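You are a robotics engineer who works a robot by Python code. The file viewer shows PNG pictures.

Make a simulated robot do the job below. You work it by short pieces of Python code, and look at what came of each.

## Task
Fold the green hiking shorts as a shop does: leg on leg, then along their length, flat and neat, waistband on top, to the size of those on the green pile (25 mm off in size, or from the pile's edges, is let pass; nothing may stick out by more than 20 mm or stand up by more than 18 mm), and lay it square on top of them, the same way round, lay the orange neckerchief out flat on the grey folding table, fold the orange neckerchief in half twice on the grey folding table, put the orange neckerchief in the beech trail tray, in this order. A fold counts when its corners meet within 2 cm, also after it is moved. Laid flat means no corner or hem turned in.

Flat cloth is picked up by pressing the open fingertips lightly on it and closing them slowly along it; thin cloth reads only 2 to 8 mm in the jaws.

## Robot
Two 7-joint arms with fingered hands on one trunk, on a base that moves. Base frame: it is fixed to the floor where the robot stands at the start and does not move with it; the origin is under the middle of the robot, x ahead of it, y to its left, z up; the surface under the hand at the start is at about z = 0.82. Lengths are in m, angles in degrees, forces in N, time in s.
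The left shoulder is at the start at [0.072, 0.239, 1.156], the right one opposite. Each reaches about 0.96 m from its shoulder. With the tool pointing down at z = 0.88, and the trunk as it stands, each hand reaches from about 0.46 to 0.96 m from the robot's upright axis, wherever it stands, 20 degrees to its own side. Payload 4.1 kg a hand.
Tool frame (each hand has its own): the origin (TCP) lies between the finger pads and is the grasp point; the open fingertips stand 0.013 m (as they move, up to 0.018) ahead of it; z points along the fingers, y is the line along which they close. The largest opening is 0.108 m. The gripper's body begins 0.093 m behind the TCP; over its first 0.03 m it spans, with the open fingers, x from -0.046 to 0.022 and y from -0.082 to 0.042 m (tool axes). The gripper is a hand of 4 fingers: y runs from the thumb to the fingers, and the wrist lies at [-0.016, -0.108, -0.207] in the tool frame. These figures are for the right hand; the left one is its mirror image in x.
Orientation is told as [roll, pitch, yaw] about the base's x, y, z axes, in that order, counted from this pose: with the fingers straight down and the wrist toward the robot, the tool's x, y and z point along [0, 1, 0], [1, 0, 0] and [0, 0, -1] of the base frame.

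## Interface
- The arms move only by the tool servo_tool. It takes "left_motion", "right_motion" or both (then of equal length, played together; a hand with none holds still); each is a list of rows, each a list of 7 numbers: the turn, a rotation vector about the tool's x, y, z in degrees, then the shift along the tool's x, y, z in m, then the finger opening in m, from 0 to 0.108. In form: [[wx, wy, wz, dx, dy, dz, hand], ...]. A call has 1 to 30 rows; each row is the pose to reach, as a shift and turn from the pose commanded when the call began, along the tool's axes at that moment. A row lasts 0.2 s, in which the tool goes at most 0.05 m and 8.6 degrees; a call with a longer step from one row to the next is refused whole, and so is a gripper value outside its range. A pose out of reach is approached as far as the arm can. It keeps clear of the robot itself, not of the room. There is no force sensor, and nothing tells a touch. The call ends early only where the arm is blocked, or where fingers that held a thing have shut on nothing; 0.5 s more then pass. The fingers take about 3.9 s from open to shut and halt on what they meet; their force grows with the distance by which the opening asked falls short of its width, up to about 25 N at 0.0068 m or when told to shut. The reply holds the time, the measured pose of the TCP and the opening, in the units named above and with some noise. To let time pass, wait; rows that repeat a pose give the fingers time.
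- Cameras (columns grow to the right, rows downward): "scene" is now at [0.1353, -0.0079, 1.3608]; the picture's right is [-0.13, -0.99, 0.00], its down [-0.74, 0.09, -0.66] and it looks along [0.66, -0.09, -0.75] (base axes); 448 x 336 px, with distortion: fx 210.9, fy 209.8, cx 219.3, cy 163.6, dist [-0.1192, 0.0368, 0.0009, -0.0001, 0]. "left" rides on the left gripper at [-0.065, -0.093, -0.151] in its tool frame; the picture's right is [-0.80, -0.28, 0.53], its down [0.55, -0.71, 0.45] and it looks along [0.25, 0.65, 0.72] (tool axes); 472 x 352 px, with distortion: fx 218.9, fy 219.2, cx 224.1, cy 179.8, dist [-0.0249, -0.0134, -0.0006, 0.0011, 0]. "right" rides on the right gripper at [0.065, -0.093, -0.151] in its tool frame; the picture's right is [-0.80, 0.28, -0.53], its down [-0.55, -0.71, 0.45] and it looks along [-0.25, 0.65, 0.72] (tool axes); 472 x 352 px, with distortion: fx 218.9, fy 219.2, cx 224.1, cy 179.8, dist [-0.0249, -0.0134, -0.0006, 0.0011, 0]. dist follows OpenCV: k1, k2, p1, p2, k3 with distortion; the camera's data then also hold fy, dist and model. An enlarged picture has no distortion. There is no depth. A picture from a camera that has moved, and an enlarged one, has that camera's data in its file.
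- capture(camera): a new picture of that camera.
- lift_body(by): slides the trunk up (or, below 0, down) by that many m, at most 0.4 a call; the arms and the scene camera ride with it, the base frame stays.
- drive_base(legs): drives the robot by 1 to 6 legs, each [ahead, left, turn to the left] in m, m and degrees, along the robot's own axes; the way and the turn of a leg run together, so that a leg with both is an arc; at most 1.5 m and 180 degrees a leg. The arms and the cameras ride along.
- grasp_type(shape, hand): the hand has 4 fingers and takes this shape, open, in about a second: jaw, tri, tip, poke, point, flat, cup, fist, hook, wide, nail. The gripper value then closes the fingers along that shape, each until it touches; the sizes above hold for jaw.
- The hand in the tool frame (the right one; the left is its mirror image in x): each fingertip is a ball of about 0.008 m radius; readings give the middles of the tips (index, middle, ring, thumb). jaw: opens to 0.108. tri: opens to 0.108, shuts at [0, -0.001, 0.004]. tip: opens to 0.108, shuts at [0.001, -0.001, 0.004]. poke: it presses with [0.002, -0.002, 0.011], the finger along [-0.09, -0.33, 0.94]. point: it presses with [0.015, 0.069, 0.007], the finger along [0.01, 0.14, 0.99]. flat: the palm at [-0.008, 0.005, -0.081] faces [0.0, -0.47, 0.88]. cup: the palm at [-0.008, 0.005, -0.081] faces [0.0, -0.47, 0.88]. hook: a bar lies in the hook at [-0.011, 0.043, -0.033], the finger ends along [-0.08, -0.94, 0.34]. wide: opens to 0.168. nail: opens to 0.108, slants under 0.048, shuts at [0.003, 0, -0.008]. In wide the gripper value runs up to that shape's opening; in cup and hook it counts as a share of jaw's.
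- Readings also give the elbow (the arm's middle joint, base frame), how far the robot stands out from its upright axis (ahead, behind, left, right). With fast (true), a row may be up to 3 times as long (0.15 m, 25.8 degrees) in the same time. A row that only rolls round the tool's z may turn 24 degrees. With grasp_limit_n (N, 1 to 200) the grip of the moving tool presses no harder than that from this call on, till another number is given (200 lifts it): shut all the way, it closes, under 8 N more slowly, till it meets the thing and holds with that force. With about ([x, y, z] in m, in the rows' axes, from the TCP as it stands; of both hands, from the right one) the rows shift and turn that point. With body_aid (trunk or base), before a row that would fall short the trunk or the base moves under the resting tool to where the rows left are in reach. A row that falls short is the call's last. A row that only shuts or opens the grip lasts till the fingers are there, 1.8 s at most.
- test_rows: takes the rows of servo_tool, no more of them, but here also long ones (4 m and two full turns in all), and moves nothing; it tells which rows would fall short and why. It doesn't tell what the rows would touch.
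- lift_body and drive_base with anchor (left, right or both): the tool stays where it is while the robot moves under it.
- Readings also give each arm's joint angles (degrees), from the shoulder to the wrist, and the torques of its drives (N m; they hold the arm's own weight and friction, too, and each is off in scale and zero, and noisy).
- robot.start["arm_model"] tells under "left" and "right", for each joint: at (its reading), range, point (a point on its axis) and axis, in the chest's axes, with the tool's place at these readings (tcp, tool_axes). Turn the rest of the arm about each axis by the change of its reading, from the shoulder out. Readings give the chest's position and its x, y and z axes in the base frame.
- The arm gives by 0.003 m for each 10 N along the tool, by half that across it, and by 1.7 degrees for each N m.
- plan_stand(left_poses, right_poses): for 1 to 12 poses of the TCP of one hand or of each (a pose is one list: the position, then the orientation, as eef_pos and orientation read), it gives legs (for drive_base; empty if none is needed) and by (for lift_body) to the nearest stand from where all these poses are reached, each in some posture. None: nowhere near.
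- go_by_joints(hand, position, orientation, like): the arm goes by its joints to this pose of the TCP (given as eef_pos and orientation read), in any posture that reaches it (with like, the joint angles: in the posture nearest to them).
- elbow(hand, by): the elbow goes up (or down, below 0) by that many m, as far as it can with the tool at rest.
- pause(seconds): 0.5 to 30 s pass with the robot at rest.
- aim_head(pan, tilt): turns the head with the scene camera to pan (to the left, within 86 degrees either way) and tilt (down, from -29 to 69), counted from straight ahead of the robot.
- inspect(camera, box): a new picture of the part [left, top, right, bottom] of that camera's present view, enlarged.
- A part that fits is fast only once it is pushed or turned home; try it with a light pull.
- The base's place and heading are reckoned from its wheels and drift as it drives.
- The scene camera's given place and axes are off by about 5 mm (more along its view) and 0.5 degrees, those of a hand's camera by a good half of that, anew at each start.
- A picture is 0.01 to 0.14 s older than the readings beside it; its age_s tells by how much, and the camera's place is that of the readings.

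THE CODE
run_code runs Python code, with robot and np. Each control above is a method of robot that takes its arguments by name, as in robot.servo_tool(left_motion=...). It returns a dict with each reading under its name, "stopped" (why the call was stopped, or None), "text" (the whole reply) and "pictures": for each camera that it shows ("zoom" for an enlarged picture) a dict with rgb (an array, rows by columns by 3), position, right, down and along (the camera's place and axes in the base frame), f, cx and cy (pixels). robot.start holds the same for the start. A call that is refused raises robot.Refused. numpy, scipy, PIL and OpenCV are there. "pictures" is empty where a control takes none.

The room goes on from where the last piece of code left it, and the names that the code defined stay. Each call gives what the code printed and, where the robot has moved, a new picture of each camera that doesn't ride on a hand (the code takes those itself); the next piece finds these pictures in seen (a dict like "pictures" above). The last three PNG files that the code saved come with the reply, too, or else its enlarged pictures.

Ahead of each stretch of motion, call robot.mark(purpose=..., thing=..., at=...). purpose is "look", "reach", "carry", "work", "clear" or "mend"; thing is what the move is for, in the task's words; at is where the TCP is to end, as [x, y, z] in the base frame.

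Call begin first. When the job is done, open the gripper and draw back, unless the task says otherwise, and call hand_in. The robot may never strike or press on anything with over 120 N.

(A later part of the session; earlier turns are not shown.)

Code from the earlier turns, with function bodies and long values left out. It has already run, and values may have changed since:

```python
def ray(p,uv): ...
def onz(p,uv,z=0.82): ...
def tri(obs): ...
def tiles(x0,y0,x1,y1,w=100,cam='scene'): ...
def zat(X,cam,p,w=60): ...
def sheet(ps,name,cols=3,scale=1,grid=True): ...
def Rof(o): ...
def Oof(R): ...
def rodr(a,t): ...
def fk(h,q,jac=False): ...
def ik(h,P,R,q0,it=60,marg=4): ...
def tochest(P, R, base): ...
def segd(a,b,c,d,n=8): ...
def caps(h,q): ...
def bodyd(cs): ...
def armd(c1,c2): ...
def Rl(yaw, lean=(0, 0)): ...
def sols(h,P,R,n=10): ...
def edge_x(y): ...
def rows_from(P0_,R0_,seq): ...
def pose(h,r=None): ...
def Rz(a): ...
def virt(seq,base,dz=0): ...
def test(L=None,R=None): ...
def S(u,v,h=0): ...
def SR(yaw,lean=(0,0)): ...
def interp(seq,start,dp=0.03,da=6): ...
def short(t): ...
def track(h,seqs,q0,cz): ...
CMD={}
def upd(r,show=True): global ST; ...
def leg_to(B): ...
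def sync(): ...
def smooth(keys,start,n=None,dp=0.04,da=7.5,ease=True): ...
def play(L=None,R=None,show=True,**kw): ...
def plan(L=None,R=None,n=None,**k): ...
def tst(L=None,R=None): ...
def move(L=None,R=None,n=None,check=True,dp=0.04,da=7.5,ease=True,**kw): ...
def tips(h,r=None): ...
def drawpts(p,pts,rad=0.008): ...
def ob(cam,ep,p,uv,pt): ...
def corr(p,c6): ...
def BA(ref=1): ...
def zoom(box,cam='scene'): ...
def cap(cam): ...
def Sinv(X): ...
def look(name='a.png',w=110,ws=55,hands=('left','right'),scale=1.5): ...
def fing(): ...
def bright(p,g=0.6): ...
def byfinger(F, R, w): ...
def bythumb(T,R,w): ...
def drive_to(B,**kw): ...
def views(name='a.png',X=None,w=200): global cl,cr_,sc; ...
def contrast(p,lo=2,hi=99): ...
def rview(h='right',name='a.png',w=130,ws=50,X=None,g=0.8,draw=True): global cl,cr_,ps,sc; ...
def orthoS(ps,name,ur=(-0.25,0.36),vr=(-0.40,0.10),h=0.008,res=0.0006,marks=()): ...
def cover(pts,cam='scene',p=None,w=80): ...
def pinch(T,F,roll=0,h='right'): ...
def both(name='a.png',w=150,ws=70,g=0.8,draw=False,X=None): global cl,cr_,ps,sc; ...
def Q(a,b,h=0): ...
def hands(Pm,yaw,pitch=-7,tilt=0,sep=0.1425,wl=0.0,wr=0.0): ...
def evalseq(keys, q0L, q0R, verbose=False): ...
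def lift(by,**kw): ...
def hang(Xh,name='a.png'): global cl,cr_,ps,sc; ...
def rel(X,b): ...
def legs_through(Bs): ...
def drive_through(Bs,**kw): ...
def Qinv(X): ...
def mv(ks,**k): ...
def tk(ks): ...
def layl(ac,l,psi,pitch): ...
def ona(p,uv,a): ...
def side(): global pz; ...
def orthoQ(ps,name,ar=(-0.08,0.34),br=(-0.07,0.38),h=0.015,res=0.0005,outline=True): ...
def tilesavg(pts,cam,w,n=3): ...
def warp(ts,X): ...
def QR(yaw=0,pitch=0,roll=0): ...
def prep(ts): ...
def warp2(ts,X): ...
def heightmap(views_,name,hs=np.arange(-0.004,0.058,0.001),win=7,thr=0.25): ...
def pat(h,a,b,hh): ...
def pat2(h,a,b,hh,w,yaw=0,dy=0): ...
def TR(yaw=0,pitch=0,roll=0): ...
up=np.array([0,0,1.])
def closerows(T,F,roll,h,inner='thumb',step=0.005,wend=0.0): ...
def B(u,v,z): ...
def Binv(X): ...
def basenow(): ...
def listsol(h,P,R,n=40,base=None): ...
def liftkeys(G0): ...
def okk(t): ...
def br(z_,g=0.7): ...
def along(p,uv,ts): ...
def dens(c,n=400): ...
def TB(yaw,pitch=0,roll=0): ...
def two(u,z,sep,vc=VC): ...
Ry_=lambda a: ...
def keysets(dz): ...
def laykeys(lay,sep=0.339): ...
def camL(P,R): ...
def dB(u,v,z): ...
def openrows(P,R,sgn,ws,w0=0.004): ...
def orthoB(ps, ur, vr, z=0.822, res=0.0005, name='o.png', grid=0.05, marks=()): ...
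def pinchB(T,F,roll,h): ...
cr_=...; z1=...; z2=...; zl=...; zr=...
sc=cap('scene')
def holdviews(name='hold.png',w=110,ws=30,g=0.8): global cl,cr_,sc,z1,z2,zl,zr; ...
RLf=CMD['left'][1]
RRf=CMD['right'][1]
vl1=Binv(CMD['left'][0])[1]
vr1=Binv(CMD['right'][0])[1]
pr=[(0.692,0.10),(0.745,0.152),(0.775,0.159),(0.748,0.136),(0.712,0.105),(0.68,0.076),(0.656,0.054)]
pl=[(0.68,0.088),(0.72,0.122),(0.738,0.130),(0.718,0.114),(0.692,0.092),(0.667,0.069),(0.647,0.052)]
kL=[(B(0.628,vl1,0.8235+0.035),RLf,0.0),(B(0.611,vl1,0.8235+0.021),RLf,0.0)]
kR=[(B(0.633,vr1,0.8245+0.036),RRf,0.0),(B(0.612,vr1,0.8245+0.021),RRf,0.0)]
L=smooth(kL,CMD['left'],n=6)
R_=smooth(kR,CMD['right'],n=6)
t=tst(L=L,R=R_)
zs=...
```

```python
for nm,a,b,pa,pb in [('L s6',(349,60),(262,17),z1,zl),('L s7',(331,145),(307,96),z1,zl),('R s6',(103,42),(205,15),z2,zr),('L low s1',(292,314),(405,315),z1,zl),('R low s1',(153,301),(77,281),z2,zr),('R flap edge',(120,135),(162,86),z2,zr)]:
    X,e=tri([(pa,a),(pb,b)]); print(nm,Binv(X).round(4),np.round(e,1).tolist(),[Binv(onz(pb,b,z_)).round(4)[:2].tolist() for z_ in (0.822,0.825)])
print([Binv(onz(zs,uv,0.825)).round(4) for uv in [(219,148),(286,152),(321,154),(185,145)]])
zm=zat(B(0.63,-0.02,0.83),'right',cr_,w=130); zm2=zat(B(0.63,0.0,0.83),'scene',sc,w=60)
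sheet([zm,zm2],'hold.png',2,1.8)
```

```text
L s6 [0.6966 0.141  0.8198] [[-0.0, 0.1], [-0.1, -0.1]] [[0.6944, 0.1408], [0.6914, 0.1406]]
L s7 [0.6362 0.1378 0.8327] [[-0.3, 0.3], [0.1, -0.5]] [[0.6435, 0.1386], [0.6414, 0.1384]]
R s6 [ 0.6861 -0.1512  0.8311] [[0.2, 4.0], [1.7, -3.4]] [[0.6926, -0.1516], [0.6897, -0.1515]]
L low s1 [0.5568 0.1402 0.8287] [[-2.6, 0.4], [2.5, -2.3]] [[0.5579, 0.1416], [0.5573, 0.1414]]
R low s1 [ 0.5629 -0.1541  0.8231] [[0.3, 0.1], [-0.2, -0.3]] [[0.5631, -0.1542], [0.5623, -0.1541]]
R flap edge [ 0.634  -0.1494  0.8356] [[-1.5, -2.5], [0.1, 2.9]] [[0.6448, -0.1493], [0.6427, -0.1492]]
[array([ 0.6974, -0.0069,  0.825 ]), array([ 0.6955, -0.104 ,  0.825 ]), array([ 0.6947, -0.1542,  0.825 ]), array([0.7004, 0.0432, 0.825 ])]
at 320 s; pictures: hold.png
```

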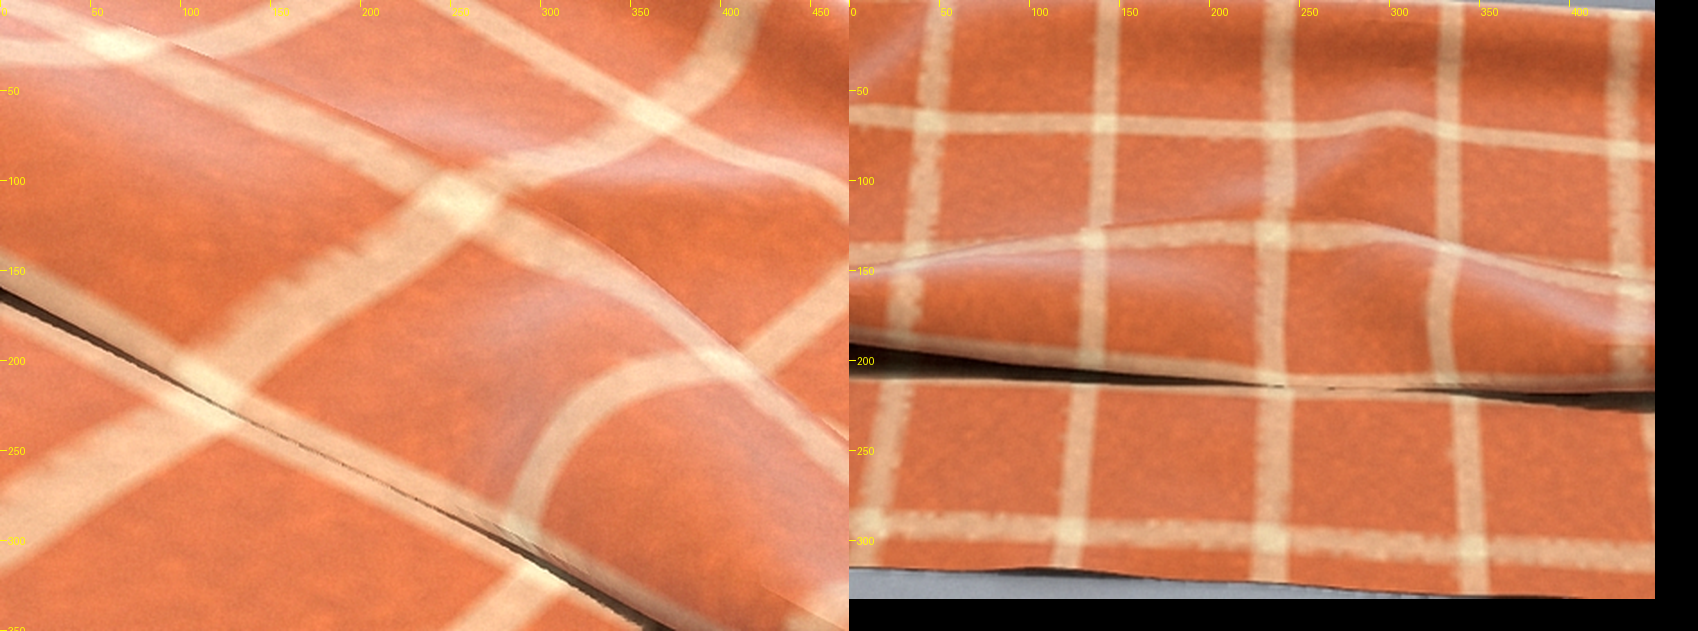

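```python
def byindex(F,R,w): return (np.array(F)-R@np.array([0,w/2+0.0068,0.0037]),R,w)
def bythumbtip(T,R,w): return (np.array(T)-R@np.array([0,-(w/2+0.0068),0.003]),R,w)
IL=Binv(tips('left')[0]); IR=Binv(tips('right')[0]); print(IL.round(4),IR.round(4))
eL=pose('left')[0]-CMD['left'][0]; eR=pose('right')[0]-CMD['right'][0]
L=[];R_=[]
ws=[0.0,0.012,0.018,0.024,0.030,0.036,0.042,0.046]
for i,w_ in enumerate(ws):
    f=min(1,(i+1)/3); p=-20*i/(len(ws)-1)
    wg=max(w_,0.004)
    a=byindex(B(IL[0]-0.001*f,IL[1],IL[2]+(0.8355-IL[2])*f)-eL,TB(0,p,-8),wg); b=byindex(B(IR[0]+0.001*f,IR[1],IR[2]+(0.8355-IR[2])*f)-eR,TB(0,p,8),wg)
    L.append((a[0],a[1],w_)); R_.append((b[0],b[1],w_))
print((L[0][0]-CMD['left'][0]).round(4),(R_[0][0]-CMD['right'][0]).round(4))
sw=[(byindex(B(u,IL[1],0.835)-eL,TB(0,-20,-8),0.046),byindex(B(u,IR[1],0.835)-eR,TB(0,-20,8),0.046)) for u in (0.58,0.535)]
t=tst(L=L+[s[0] for s in sw],R=R_+[s[1] for s in sw]); print(t)
if okk(t):
    robot.mark(purpose='work',thing='orange neckerchief',at=[float(v) for v in sw[-1][0][0]])
    r=play(L=L,R=R_)
    print(Binv(tips('left')[0]).round(4),Binv(tips('right')[0]).round(4))
    holdviews(w=170,ws=50)
    zs=zoom([150,135,320,255],'scene'); sheet([zs],'hang.png',1,2.6)
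```

```text
[0.62   0.1681 0.8401] [ 0.6181 -0.1791  0.8422]
[-0.0025 -0.0018 -0.0012] [ 0.0003  0.0067 -0.0013]
every row is in reach
t 322.0 stopped None base [0.0597, 0.3012, -11.3] chest [0.0623, 0.3024, 1.1595]
  left [0.6735, 0.351, 0.85] [-8.2, 20.0, -11.4] w 0.0442 q [37.0, 34.9, -31.3, 115.1, 45.3, -103.0, 58.4]
  right [0.6061, 0.0092, 0.8491] [7.9, 20.1, -11.4] w 0.0426 q [62.5, 60.0, -71.8, 117.7, 62.6, -70.4, 77.8]
  err left [ 0.0019  0.0001 -0.0002] [-0.2  0.  -0. ]
  err right [-0.0008 -0.0003 -0.0006] [-0.1  0.1 -0.1]
["left joints allow a turn about the tool's z of: [210.0, -150.0]", "right joints allow a turn about the tool's z of: [150.0, -210.0]"]
[0.619  0.1681 0.8357] [ 0.6203 -0.1792  0.8348]
at 322 s; pictures: scene, hold.png, hang.png
```

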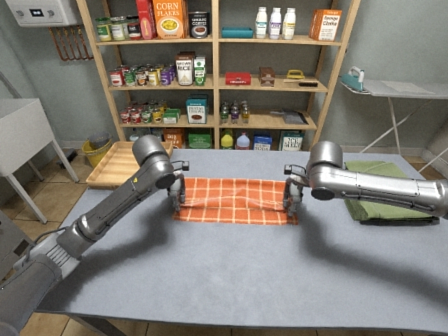

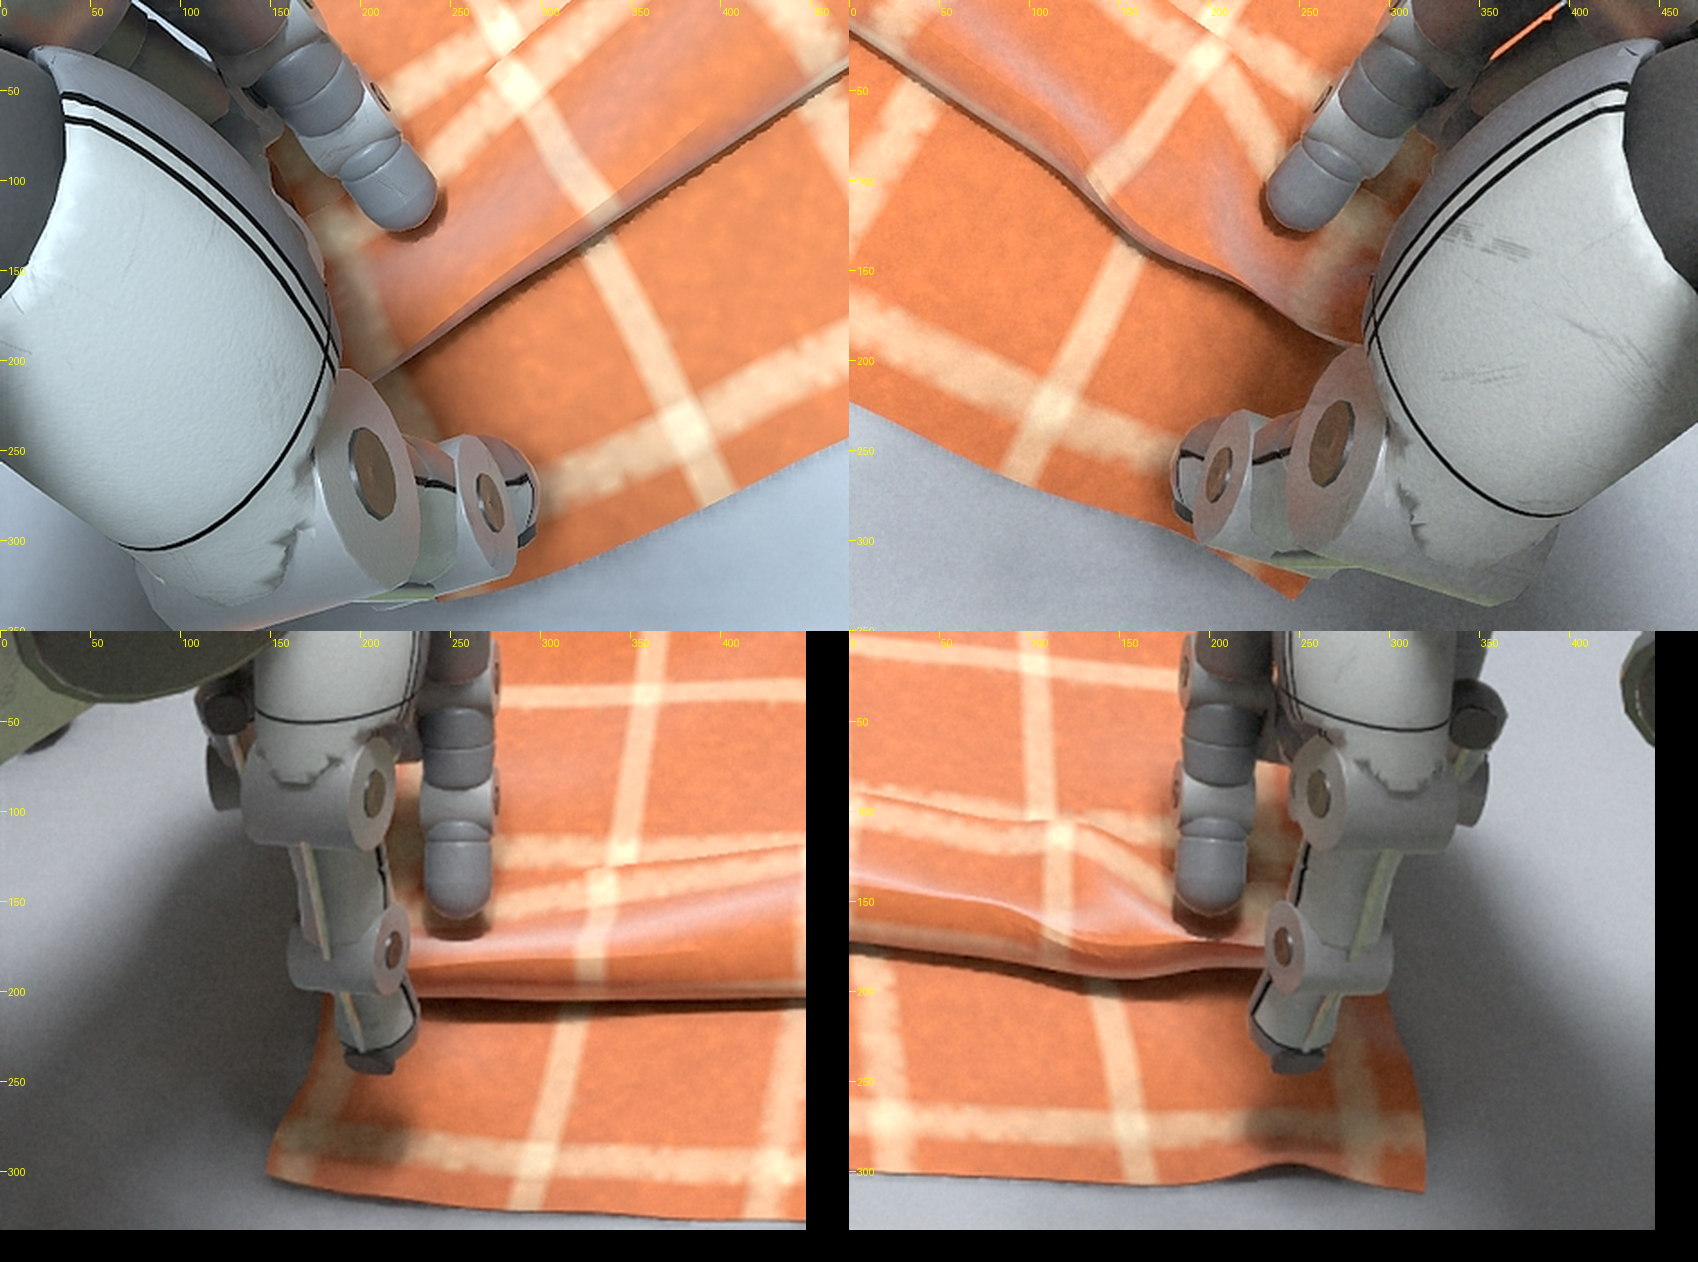

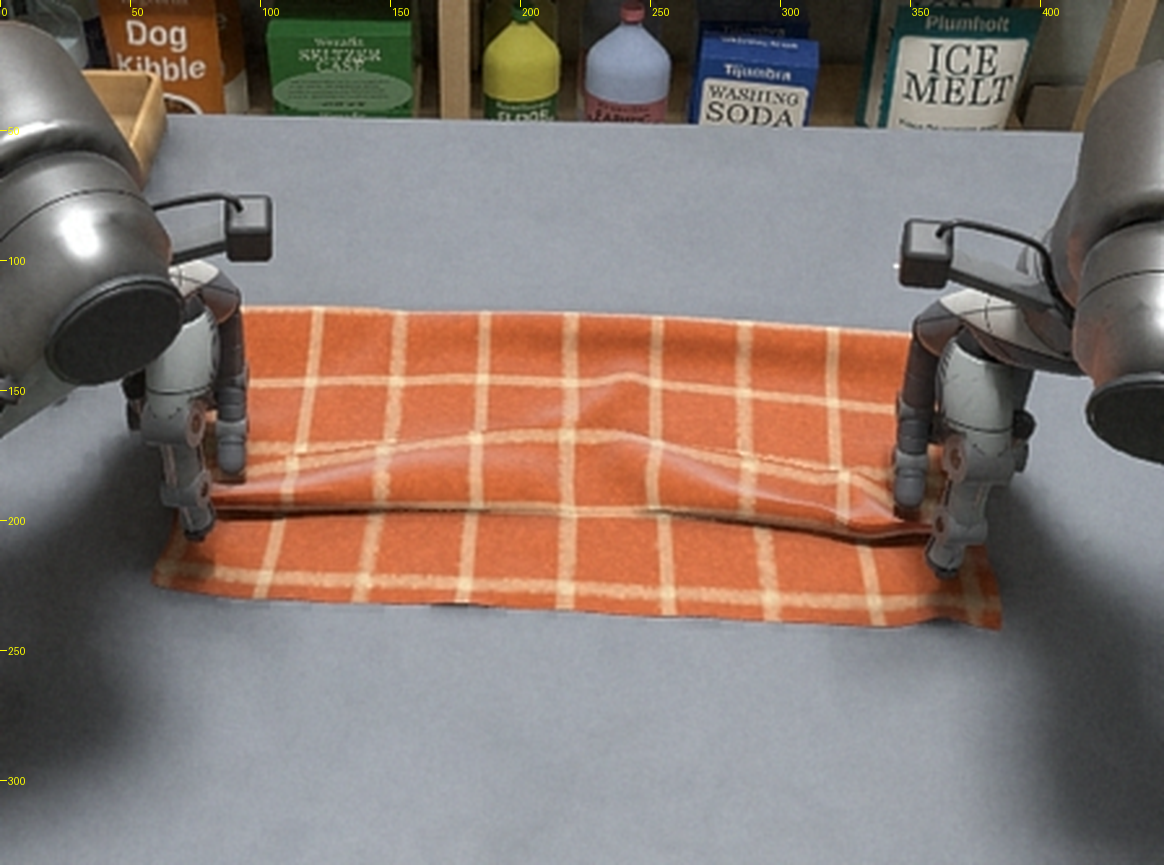

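```python
IL=Binv(tips('left')[0]); IR=Binv(tips('right')[0])
PL,RL,wL=CMD['left']; PR,RR,wR=CMD['right']
dzl=0.8338-IL[2]; dzr=0.8338-IR[2]
L=[(PL+dB(-d,0.0006*i,dzl),RL,wL) for i,d in enumerate((0.002,0.009,0.018,0.027,0.036))]
R_=[(PR+dB(-d,-0.001*i,dzr),RR,wR) for i,d in enumerate((0.002,0.009,0.018,0.027,0.036))]
t=tst(L=L,R=R_); print(t)
if okk(t):
    r=play(L=L,R=R_)
    print(Binv(tips('left')[0]).round(4),Binv(tips('right')[0]).round(4))
    holdviews(w=170,ws=50)
    zs=zoom([150,135,320,255],'scene'); sheet([zs],'hang.png',1,2.6)
```

```text
every row is in reach
t 323.5 stopped None base [0.0597, 0.3012, -11.3] chest [0.0617, 0.3024, 1.1597]
  left [0.6383, 0.3602, 0.8474] [-8.2, 19.9, -11.3] w 0.0452 q [35.6, 40.9, -35.7, 122.7, 48.0, -100.5, 65.1]
  right [0.57, 0.0122, 0.8487] [7.9, 20.0, -11.4] w 0.0459 q [60.3, 63.0, -71.8, 124.6, 59.9, -71.1, 81.7]
  err left [ 0.0016 -0.0001 -0.0009] [-0.2 -0.1  0.1]
  err right [-0.0008 -0.0005 -0.0001] [-0.1  0.  -0.1]
["left joints allow a turn about the tool's z of: [230.0, -150.0]", "right joints allow a turn about the tool's z of: [150.0, -230.0]"]
[0.5827 0.1703 0.8332] [ 0.5849 -0.1836  0.8344]
at 324 s; pictures: scene, hold.png, hang.png
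```

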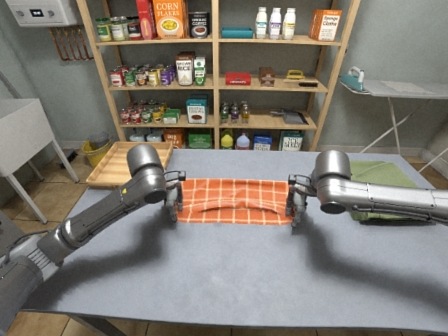

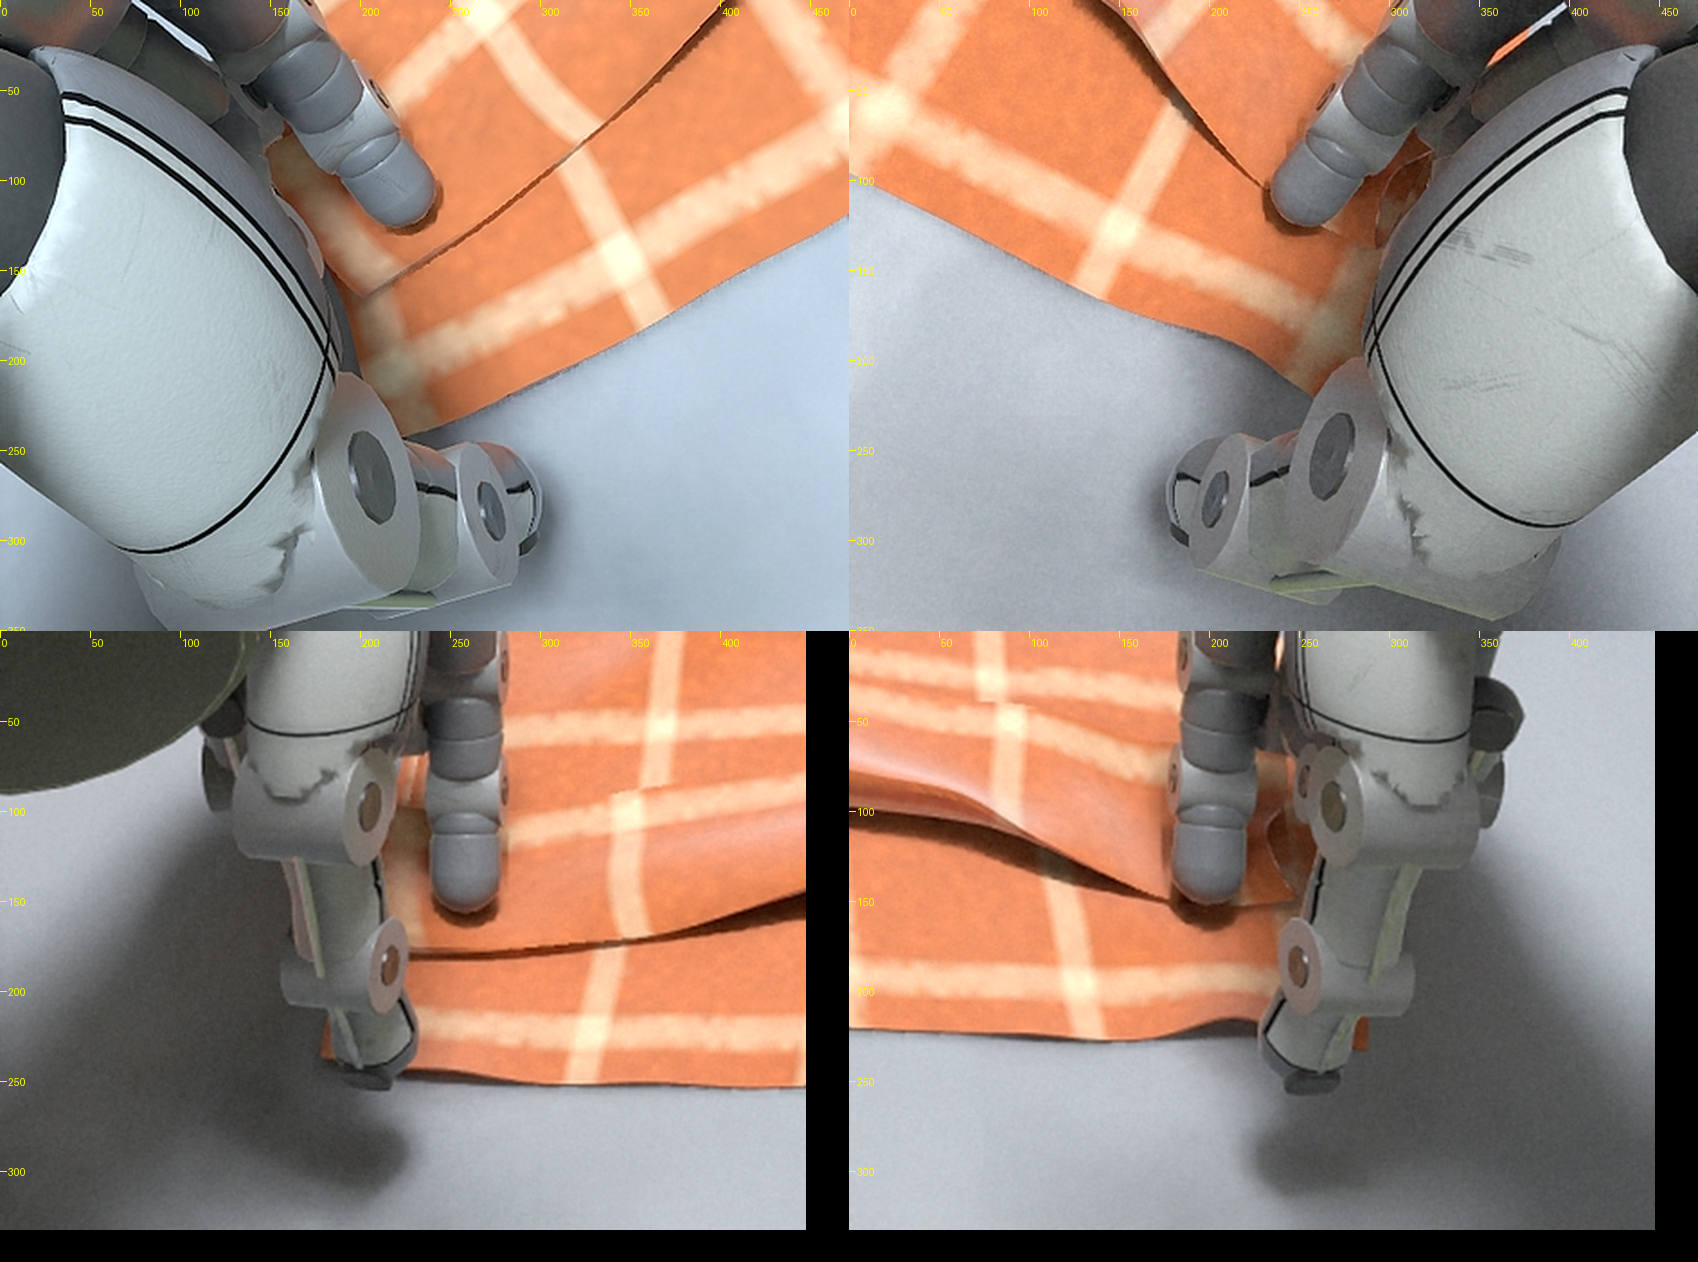

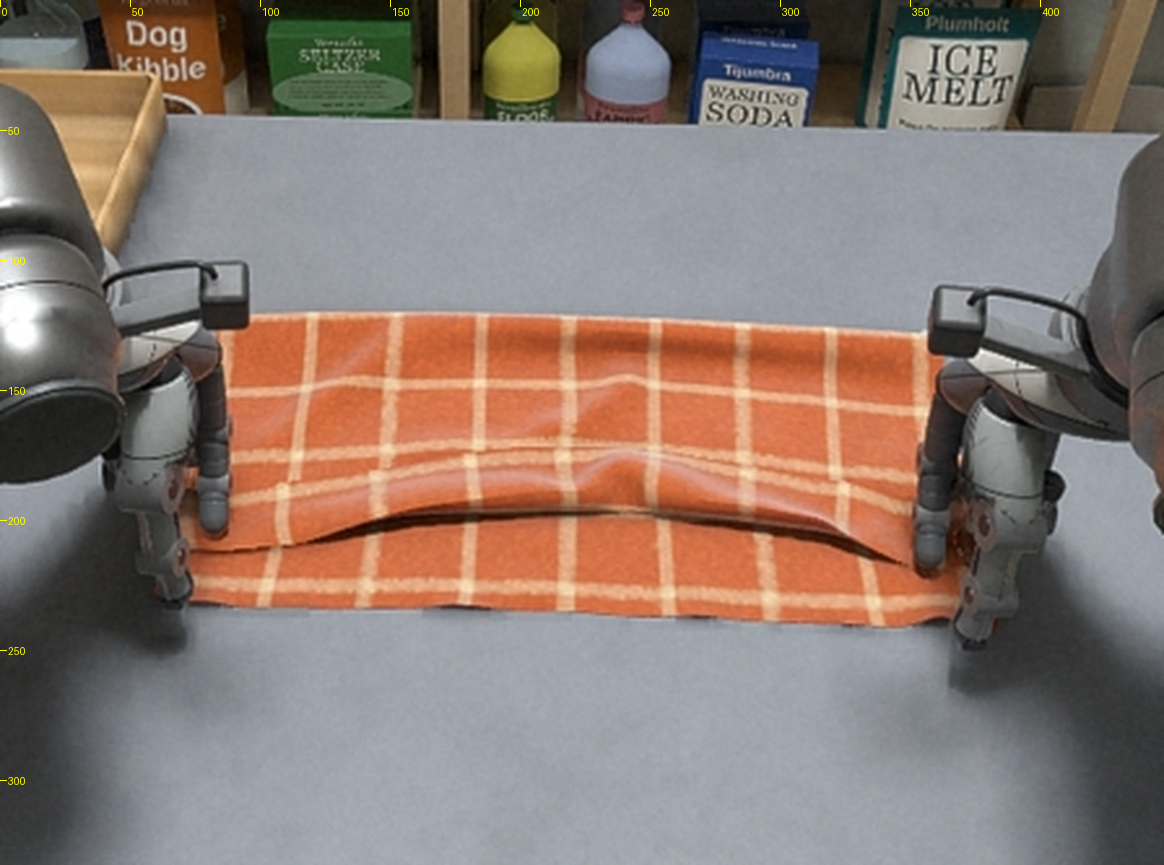

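```python
GL=pinchB((0.694,0.172,0.829),(0.752,0.172,0.828),8,'left'); GR=pinchB((0.694,-0.186,0.829),(0.752,-0.186,0.828),8,'right')
PL,RL,wL=CMD['left']; PR,RR,wR=CMD['right']
L=smooth([(PL+dB(0.004,0,0.025),RL,wL),(GL[0]+dB(-0.06,0,0.052),TB(0,-8,-8),GL[2]),(GL[0]+up*0.04,GL[1],GL[2])],CMD['left'],n=9)
R_=smooth([(PR+dB(0.004,0,0.025),RR,wR),(GR[0]+dB(-0.06,0,0.052),TB(0,-8,8),GR[2]),(GR[0]+up*0.04,GR[1],GR[2])],CMD['right'],n=9)
t=tst(L=L,R=R_); print(t)
if okk(t):
    robot.mark(purpose='mend',thing='orange neckerchief',at=[float(v) for v in GL[0]])
    r=play(L=L,R=R_)
    sc=cap('scene'); cl=cap('left'); cr_=cap('right')
    zl=zat(B(0.71,0.165,0.825),'left',cl,w=150); zr=zat(B(0.71,-0.18,0.825),'right',cr_,w=150)
    z1=zat(B(0.72,0.17,0.825),'scene',sc,w=36); z2=zat(B(0.72,-0.185,0.825),'scene',sc,w=36)
    sheet([zl,zr,z1,z2],'hold.png',2,1.8)
    ps=tiles(160,165,312,238,w=60,cam='scene')
    o=orthoB(ps,(0.50,0.79),(-0.26,0.24),z=0.824,res=0.0004,name='o.png',grid=0.02)
```

```text
every row is in reach
t 326.0 stopped None base [0.0597, 0.3012, -11.3] chest [0.063, 0.3022, 1.1581]
  left [0.8042, 0.3274, 0.871] [-7.9, 1.1, -11.5] w 0.0452 q [46.1, 38.3, -40.6, 100.7, 35.8, -79.0, 55.9]
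  right [0.7312, -0.0229, 0.8705] [8.2, 1.2, -11.3] w 0.0449 q [62.6, 55.0, -70.5, 103.5, 46.1, -59.9, 74.3]
  err left [ 0.0019 -0.0002 -0.0006] [ 0.1  0.1 -0.2]
  err right [-0.0012 -0.0006 -0.0011] [ 0.2  0.2 -0. ]
["left joints allow a turn about the tool's z of: [130.0, -140.0]", "right joints allow a turn about the tool's z of: [140.0, -120.0]"]
at 326 s; pictures: scene, hold.png, o.png
```

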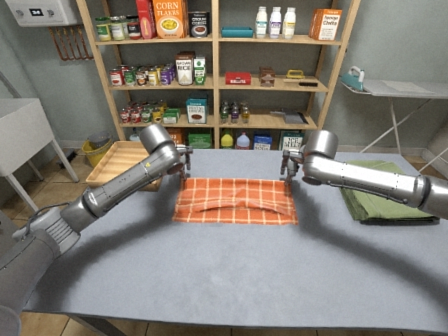

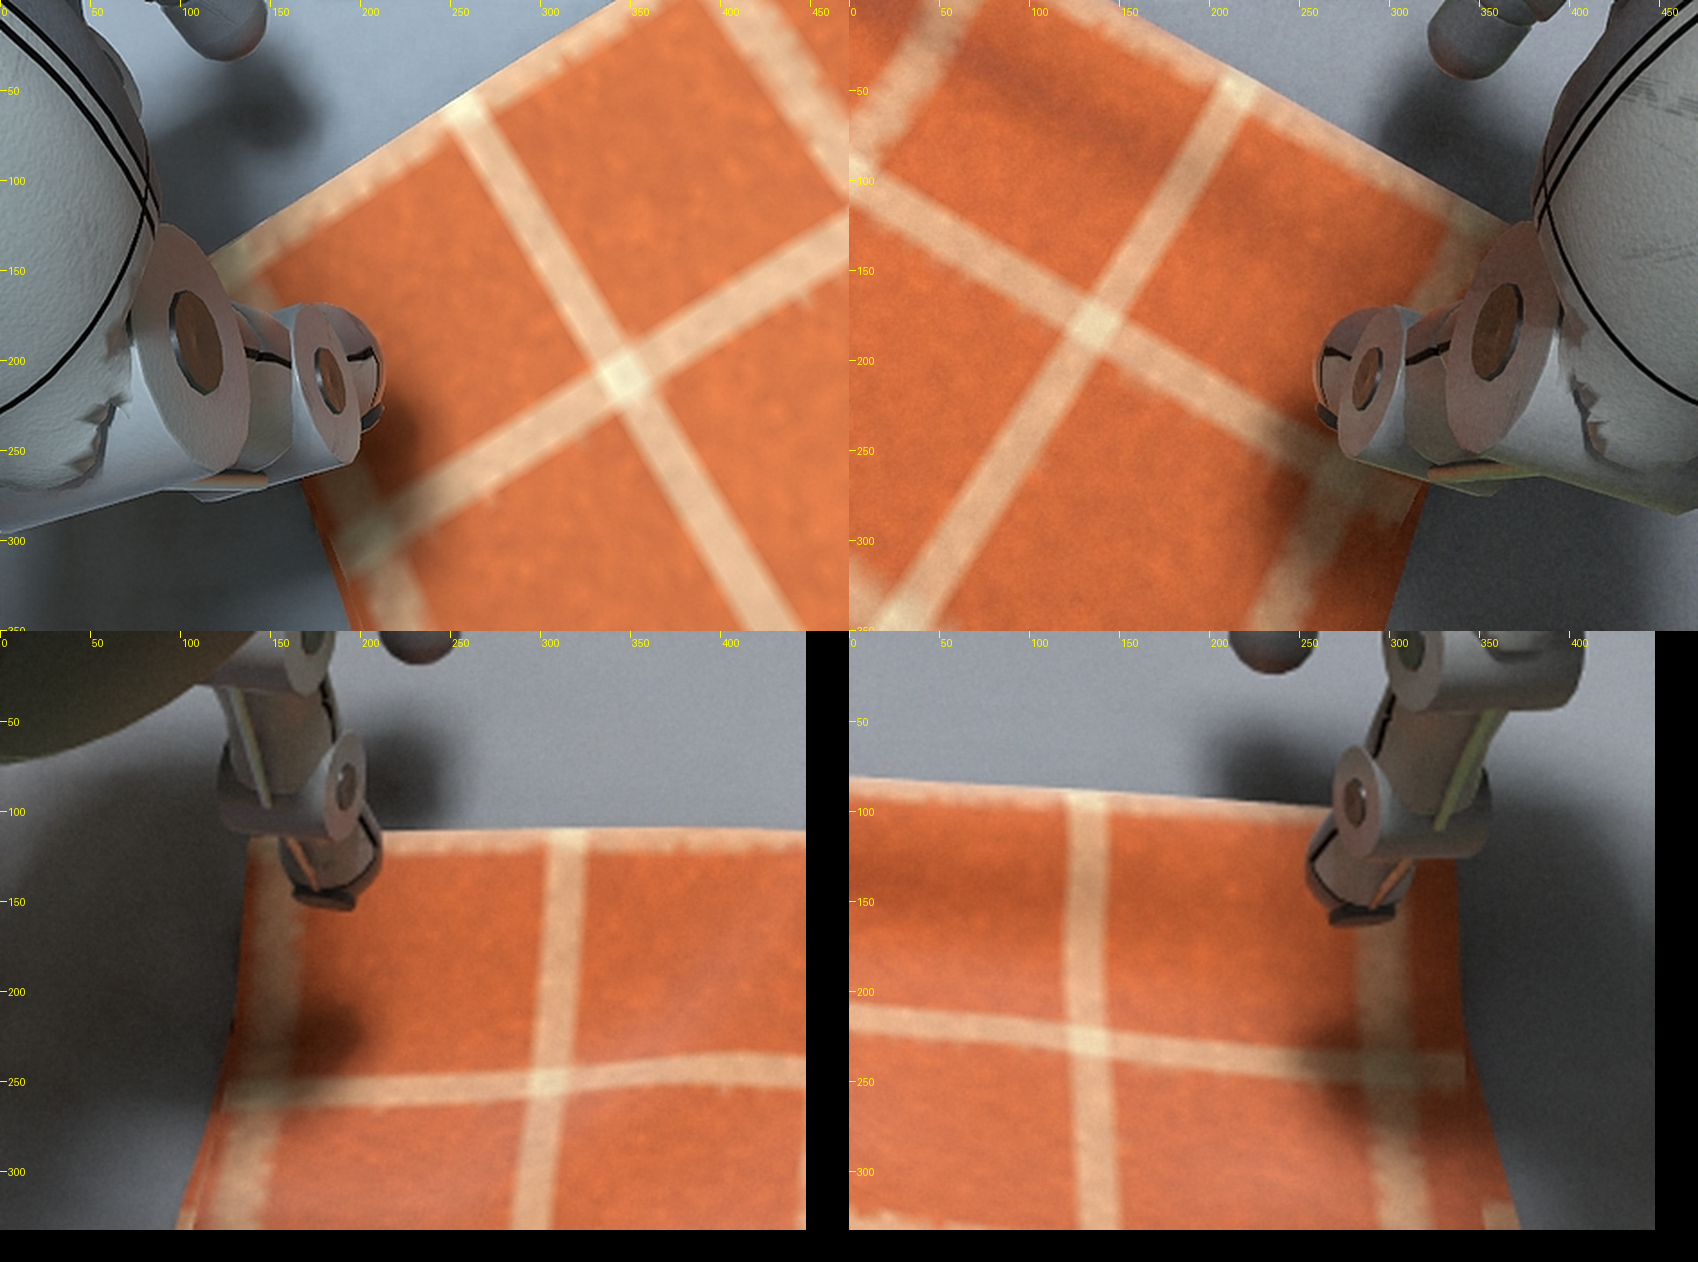

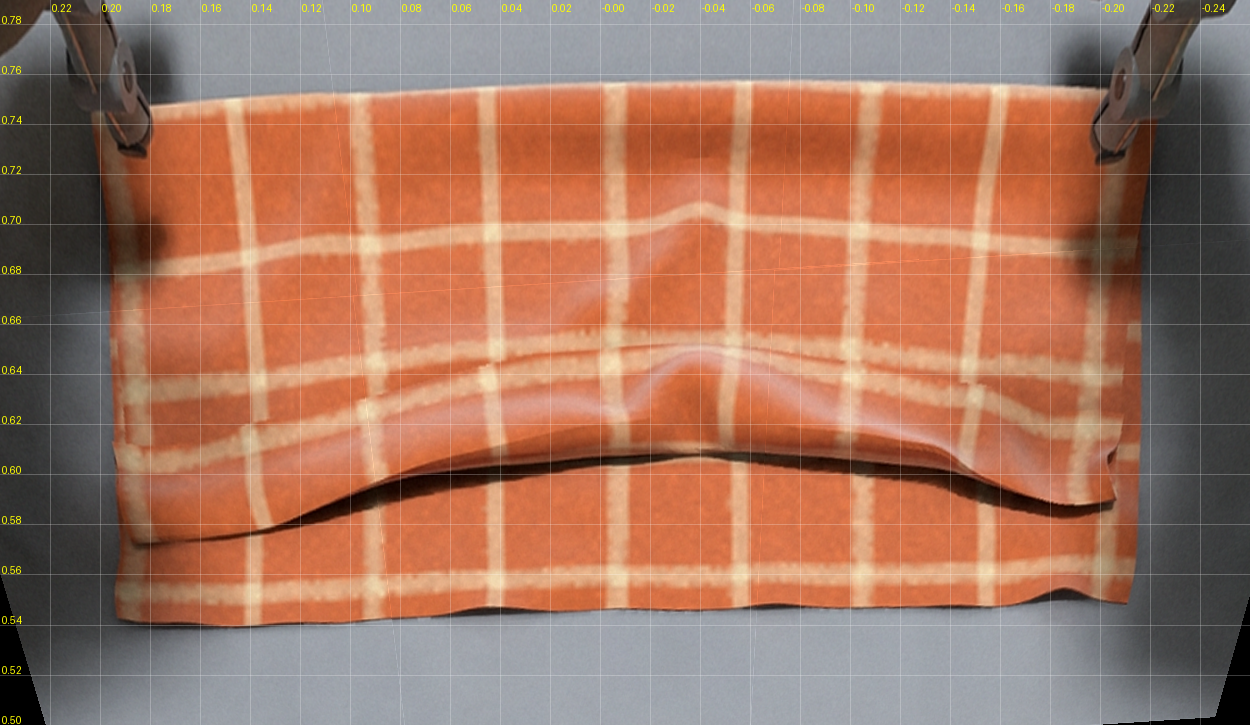

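```python
for nm,a,b,pa,pb in [('L s5',(315,118),(257,60),z1,zl),('R s5',(132,95),(217,49),z2,zr),('L s6',(306,250),(346,210),z1,zl),('R s6',(133,227),(137,180),z2,zr),('L s5 end',(153,122),(133,152),z1,zl),('R s6 end',(299,243),(272,265),z2,zr)]:
    X,e=tri([(pa,a),(pb,b)]); print(nm,Binv(X).round(4),np.round(e,1).tolist())
print(Binv(onz(z1,(139,118),0.835)).round(4),Binv(onz(z2,(337,105),0.835)).round(4),Binv(onz(zr,(340,112),0.835)).round(4))
print([Binv(t_).round(4) for t_ in tips('left')[[0,3]]],[Binv(t_).round(4) for t_ in tips('right')[[0,3]]])
```

```text
L s5 [0.7359 0.1434 0.8341] [[1.4, -0.3], [-1.0, 1.0]]
R s5 [ 0.7381 -0.1553  0.8379] [[-1.2, -0.6], [0.8, 1.0]]
L s6 [0.6874 0.1398 0.8242] [[-0.4, 0.0], [0.3, -0.3]]
R s6 [ 0.695  -0.1523  0.8229] [[-0.6, -0.2], [0.4, 0.5]]
L s5 end [0.7252 0.1915 0.8388] [[4.7, 1.2], [-4.6, 1.7]]
R s6 end [ 0.6889 -0.2002  0.8254] [[-1.8, 0.0], [1.5, 0.9]]
[0.7313 0.1992 0.835 ] [ 0.7405 -0.2202  0.835 ] [ 0.7402 -0.2018  0.835 ]
[array([0.7549, 0.1706, 0.8662]), array([0.6941, 0.1736, 0.868 ])] [array([ 0.7517, -0.1856,  0.8654]), array([ 0.6922, -0.1891,  0.8679])]
at 326 s; pictures: none, as the robot has not moved
```

```python
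TLf,FLf=B(0.692,0.1755,0.8297),B(0.7485,0.1765,0.829)
TRf,FRf=B(0.699,-0.192,0.8302),B(0.7565,-0.1935,0.8297)
GL=pinch(TLf,FLf,8,'left'); GR=pinch(TRf,FRf,8,'right')
L=smooth([GL],CMD['left'],n=5)+closerows(TLf,FLf,8,'left',inner='none',step=0.0055); R_=smooth([GR],CMD['right'],n=5)+closerows(TRf,FRf,8,'right',inner='none',step=0.0055)
t=tst(L=L,R=R_); print(len(L),len(R_),t)
if okk(t):
    robot.mark(purpose='mend',thing='orange neckerchief',at=[float(v) for v in GL[0]])
    r=play(L=L+[L[-1]],R=R_+[R_[-1]])
    print([Binv(t_).round(4) for t_ in tips('left')[[0,3]]],[Binv(t_).round(4) for t_ in tips('right')[[0,3]]])
    holdviews(w=120,ws=36)
```

```text
13 13 every row is in reach
t 330.1 stopped None base [0.0597, 0.3012, -11.3] chest [0.0623, 0.3024, 1.1599]
  left [0.8026, 0.3317, 0.833] [-7.9, 0.6, -10.5] w 0.0099 q [42.9, 37.6, -42.4, 99.0, 32.0, -74.7, 57.0]
  right [0.7346, -0.0304, 0.8329] [8.2, 0.7, -12.6] w 0.0109 q [59.7, 53.2, -72.2, 100.1, 41.6, -56.7, 76.2]
  err left [ 0.0022 -0.0004  0.0005] [ 0.1 -0.1 -0.2]
  err right [-0.0011 -0.0005 -0.0002] [0.2 0.2 0.2]
["left joints allow a turn about the tool's z of: [120.0, -70.0]", "right joints allow a turn about the tool's z of: [130.0, -40.0]"]
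[array([0.7295, 0.1717, 0.8306]), array([0.7147, 0.1742, 0.832 ])] [array([ 0.7349, -0.1898,  0.8306]), array([ 0.7205, -0.1921,  0.8331])]
at 331 s; pictures: scene, hold.png
```

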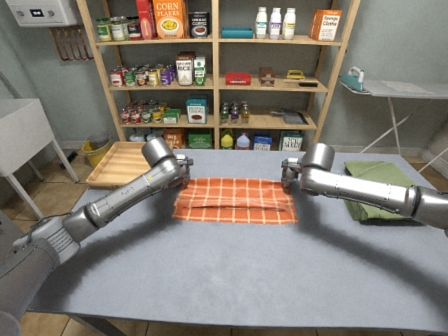

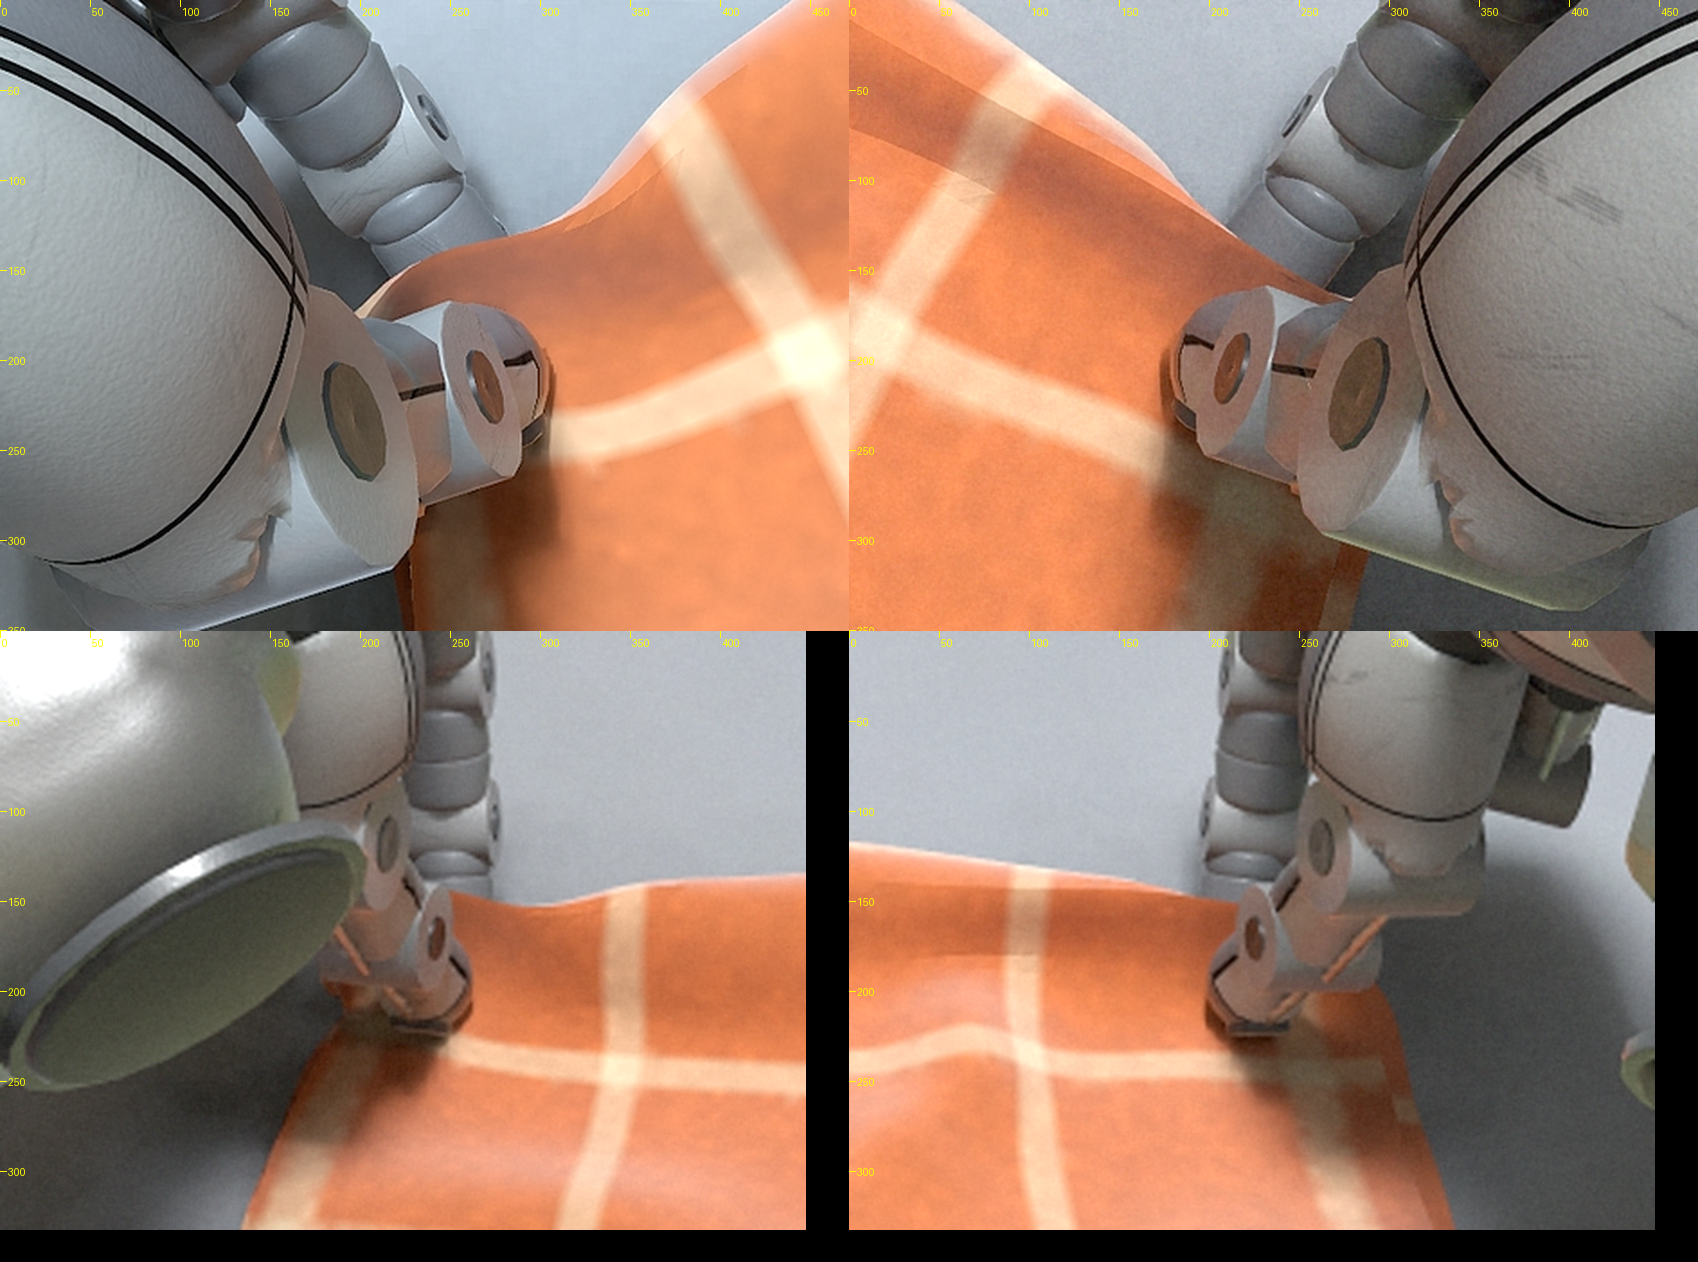

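```python
vl2=Binv(CMD['left'][0])[1]; vr2=Binv(CMD['right'][0])[1]; print(vl2,vr2)
RLf=TB(0,0,-8); RRf=TB(0,0,8)
path=[(0.716,0.025),(0.68,0.075),(0.60,0.15),(0.545,0.20),(0.505,0.245)]
kL=[(B(u-0.002,vl2,0.8235+h),TB(0,0,-8-i*2),0.0) for i,(u,h) in enumerate(path)]; kR=[(B(u+0.003,vr2,0.8235+h),TB(i*2,0,8+i*2),0.0) for i,(u,h) in enumerate(path)]
L=smooth(kL,CMD['left'],n=15); R_=smooth(kR,CMD['right'],n=15)
t=tst(L=L,R=R_); print(t)
if okk(t):
    robot.mark(purpose='mend',thing='orange neckerchief',at=[float(v) for v in kL[-1][0]])
    r=play(L=L,R=R_)
    holdviews(w=200,ws=60)
    zs=zoom([130,110,360,280],'scene'); sheet([br(zs,0.8)],'hang.png',1,2.8)
```

```text
0.17542802261561938 -0.1921781509913726
left hand would fall short: row 14, 15 (row 14: joint 4, 6 at its end (1 is at the shoulder); short by 0.012 m and 0.0 degrees; another posture of the arm reaches the last pose; with body_aid the robot looks for a place from which the rows are in reach)
at 331 s; pictures: scene
```

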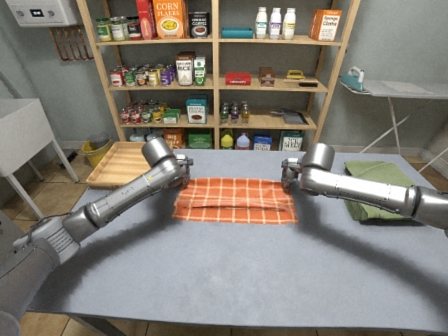

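```python
path=[(0.716,0.025),(0.68,0.075),(0.61,0.15),(0.56,0.20),(0.53,0.245)]
kL=[(B(u-0.002,vl2,0.8235+h),TB(-i*3,0,-8-i*3),0.0) for i,(u,h) in enumerate(path)]; kR=[(B(u+0.003,vr2,0.8235+h),TB(i*3,0,8+i*3),0.0) for i,(u,h) in enumerate(path)]
L=smooth(kL,CMD['left'],n=15); R_=smooth(kR,CMD['right'],n=15)
t=tst(L=L,R=R_); print(t)
if okk(t):
    robot.mark(purpose='mend',thing='orange neckerchief',at=[float(v) for v in kL[-1][0]])
    r=play(L=L,R=R_)
    holdviews(w=200,ws=60)
    zs=zoom([130,110,360,280],'scene'); sheet([br(zs,0.8)],'hang.png',1,2.8)
```

```text
every row is in reach
t 334.0 stopped None base [0.0597, 0.3012, -11.3] chest [0.0611, 0.3027, 1.1589]
  left [0.6127, 0.3698, 1.0674] [-19.9, -0.1, -23.2] w 0.0073 q [43.4, 55.9, -15.7, 140.0, 69.5, -92.4, 67.4]
  right [0.5434, 0.0078, 1.0682] [20.1, 0.1, 0.6] w 0.0053 q [68.7, 86.5, -56.8, 140.0, 74.8, -54.6, 73.6]
  err left [ 0.0009  0.     -0.0011] [ 0.1 -0.1  0.1]
  err right [-0.0013 -0.0005 -0.0003] [ 0.1  0.1 -0.1]
["left joints allow a turn about the tool's z of: [230.0, -100.0]", "right joints allow a turn about the tool's z of: [110.0, -230.0]"]
at 335 s; pictures: scene, hold.png, hang.png
```

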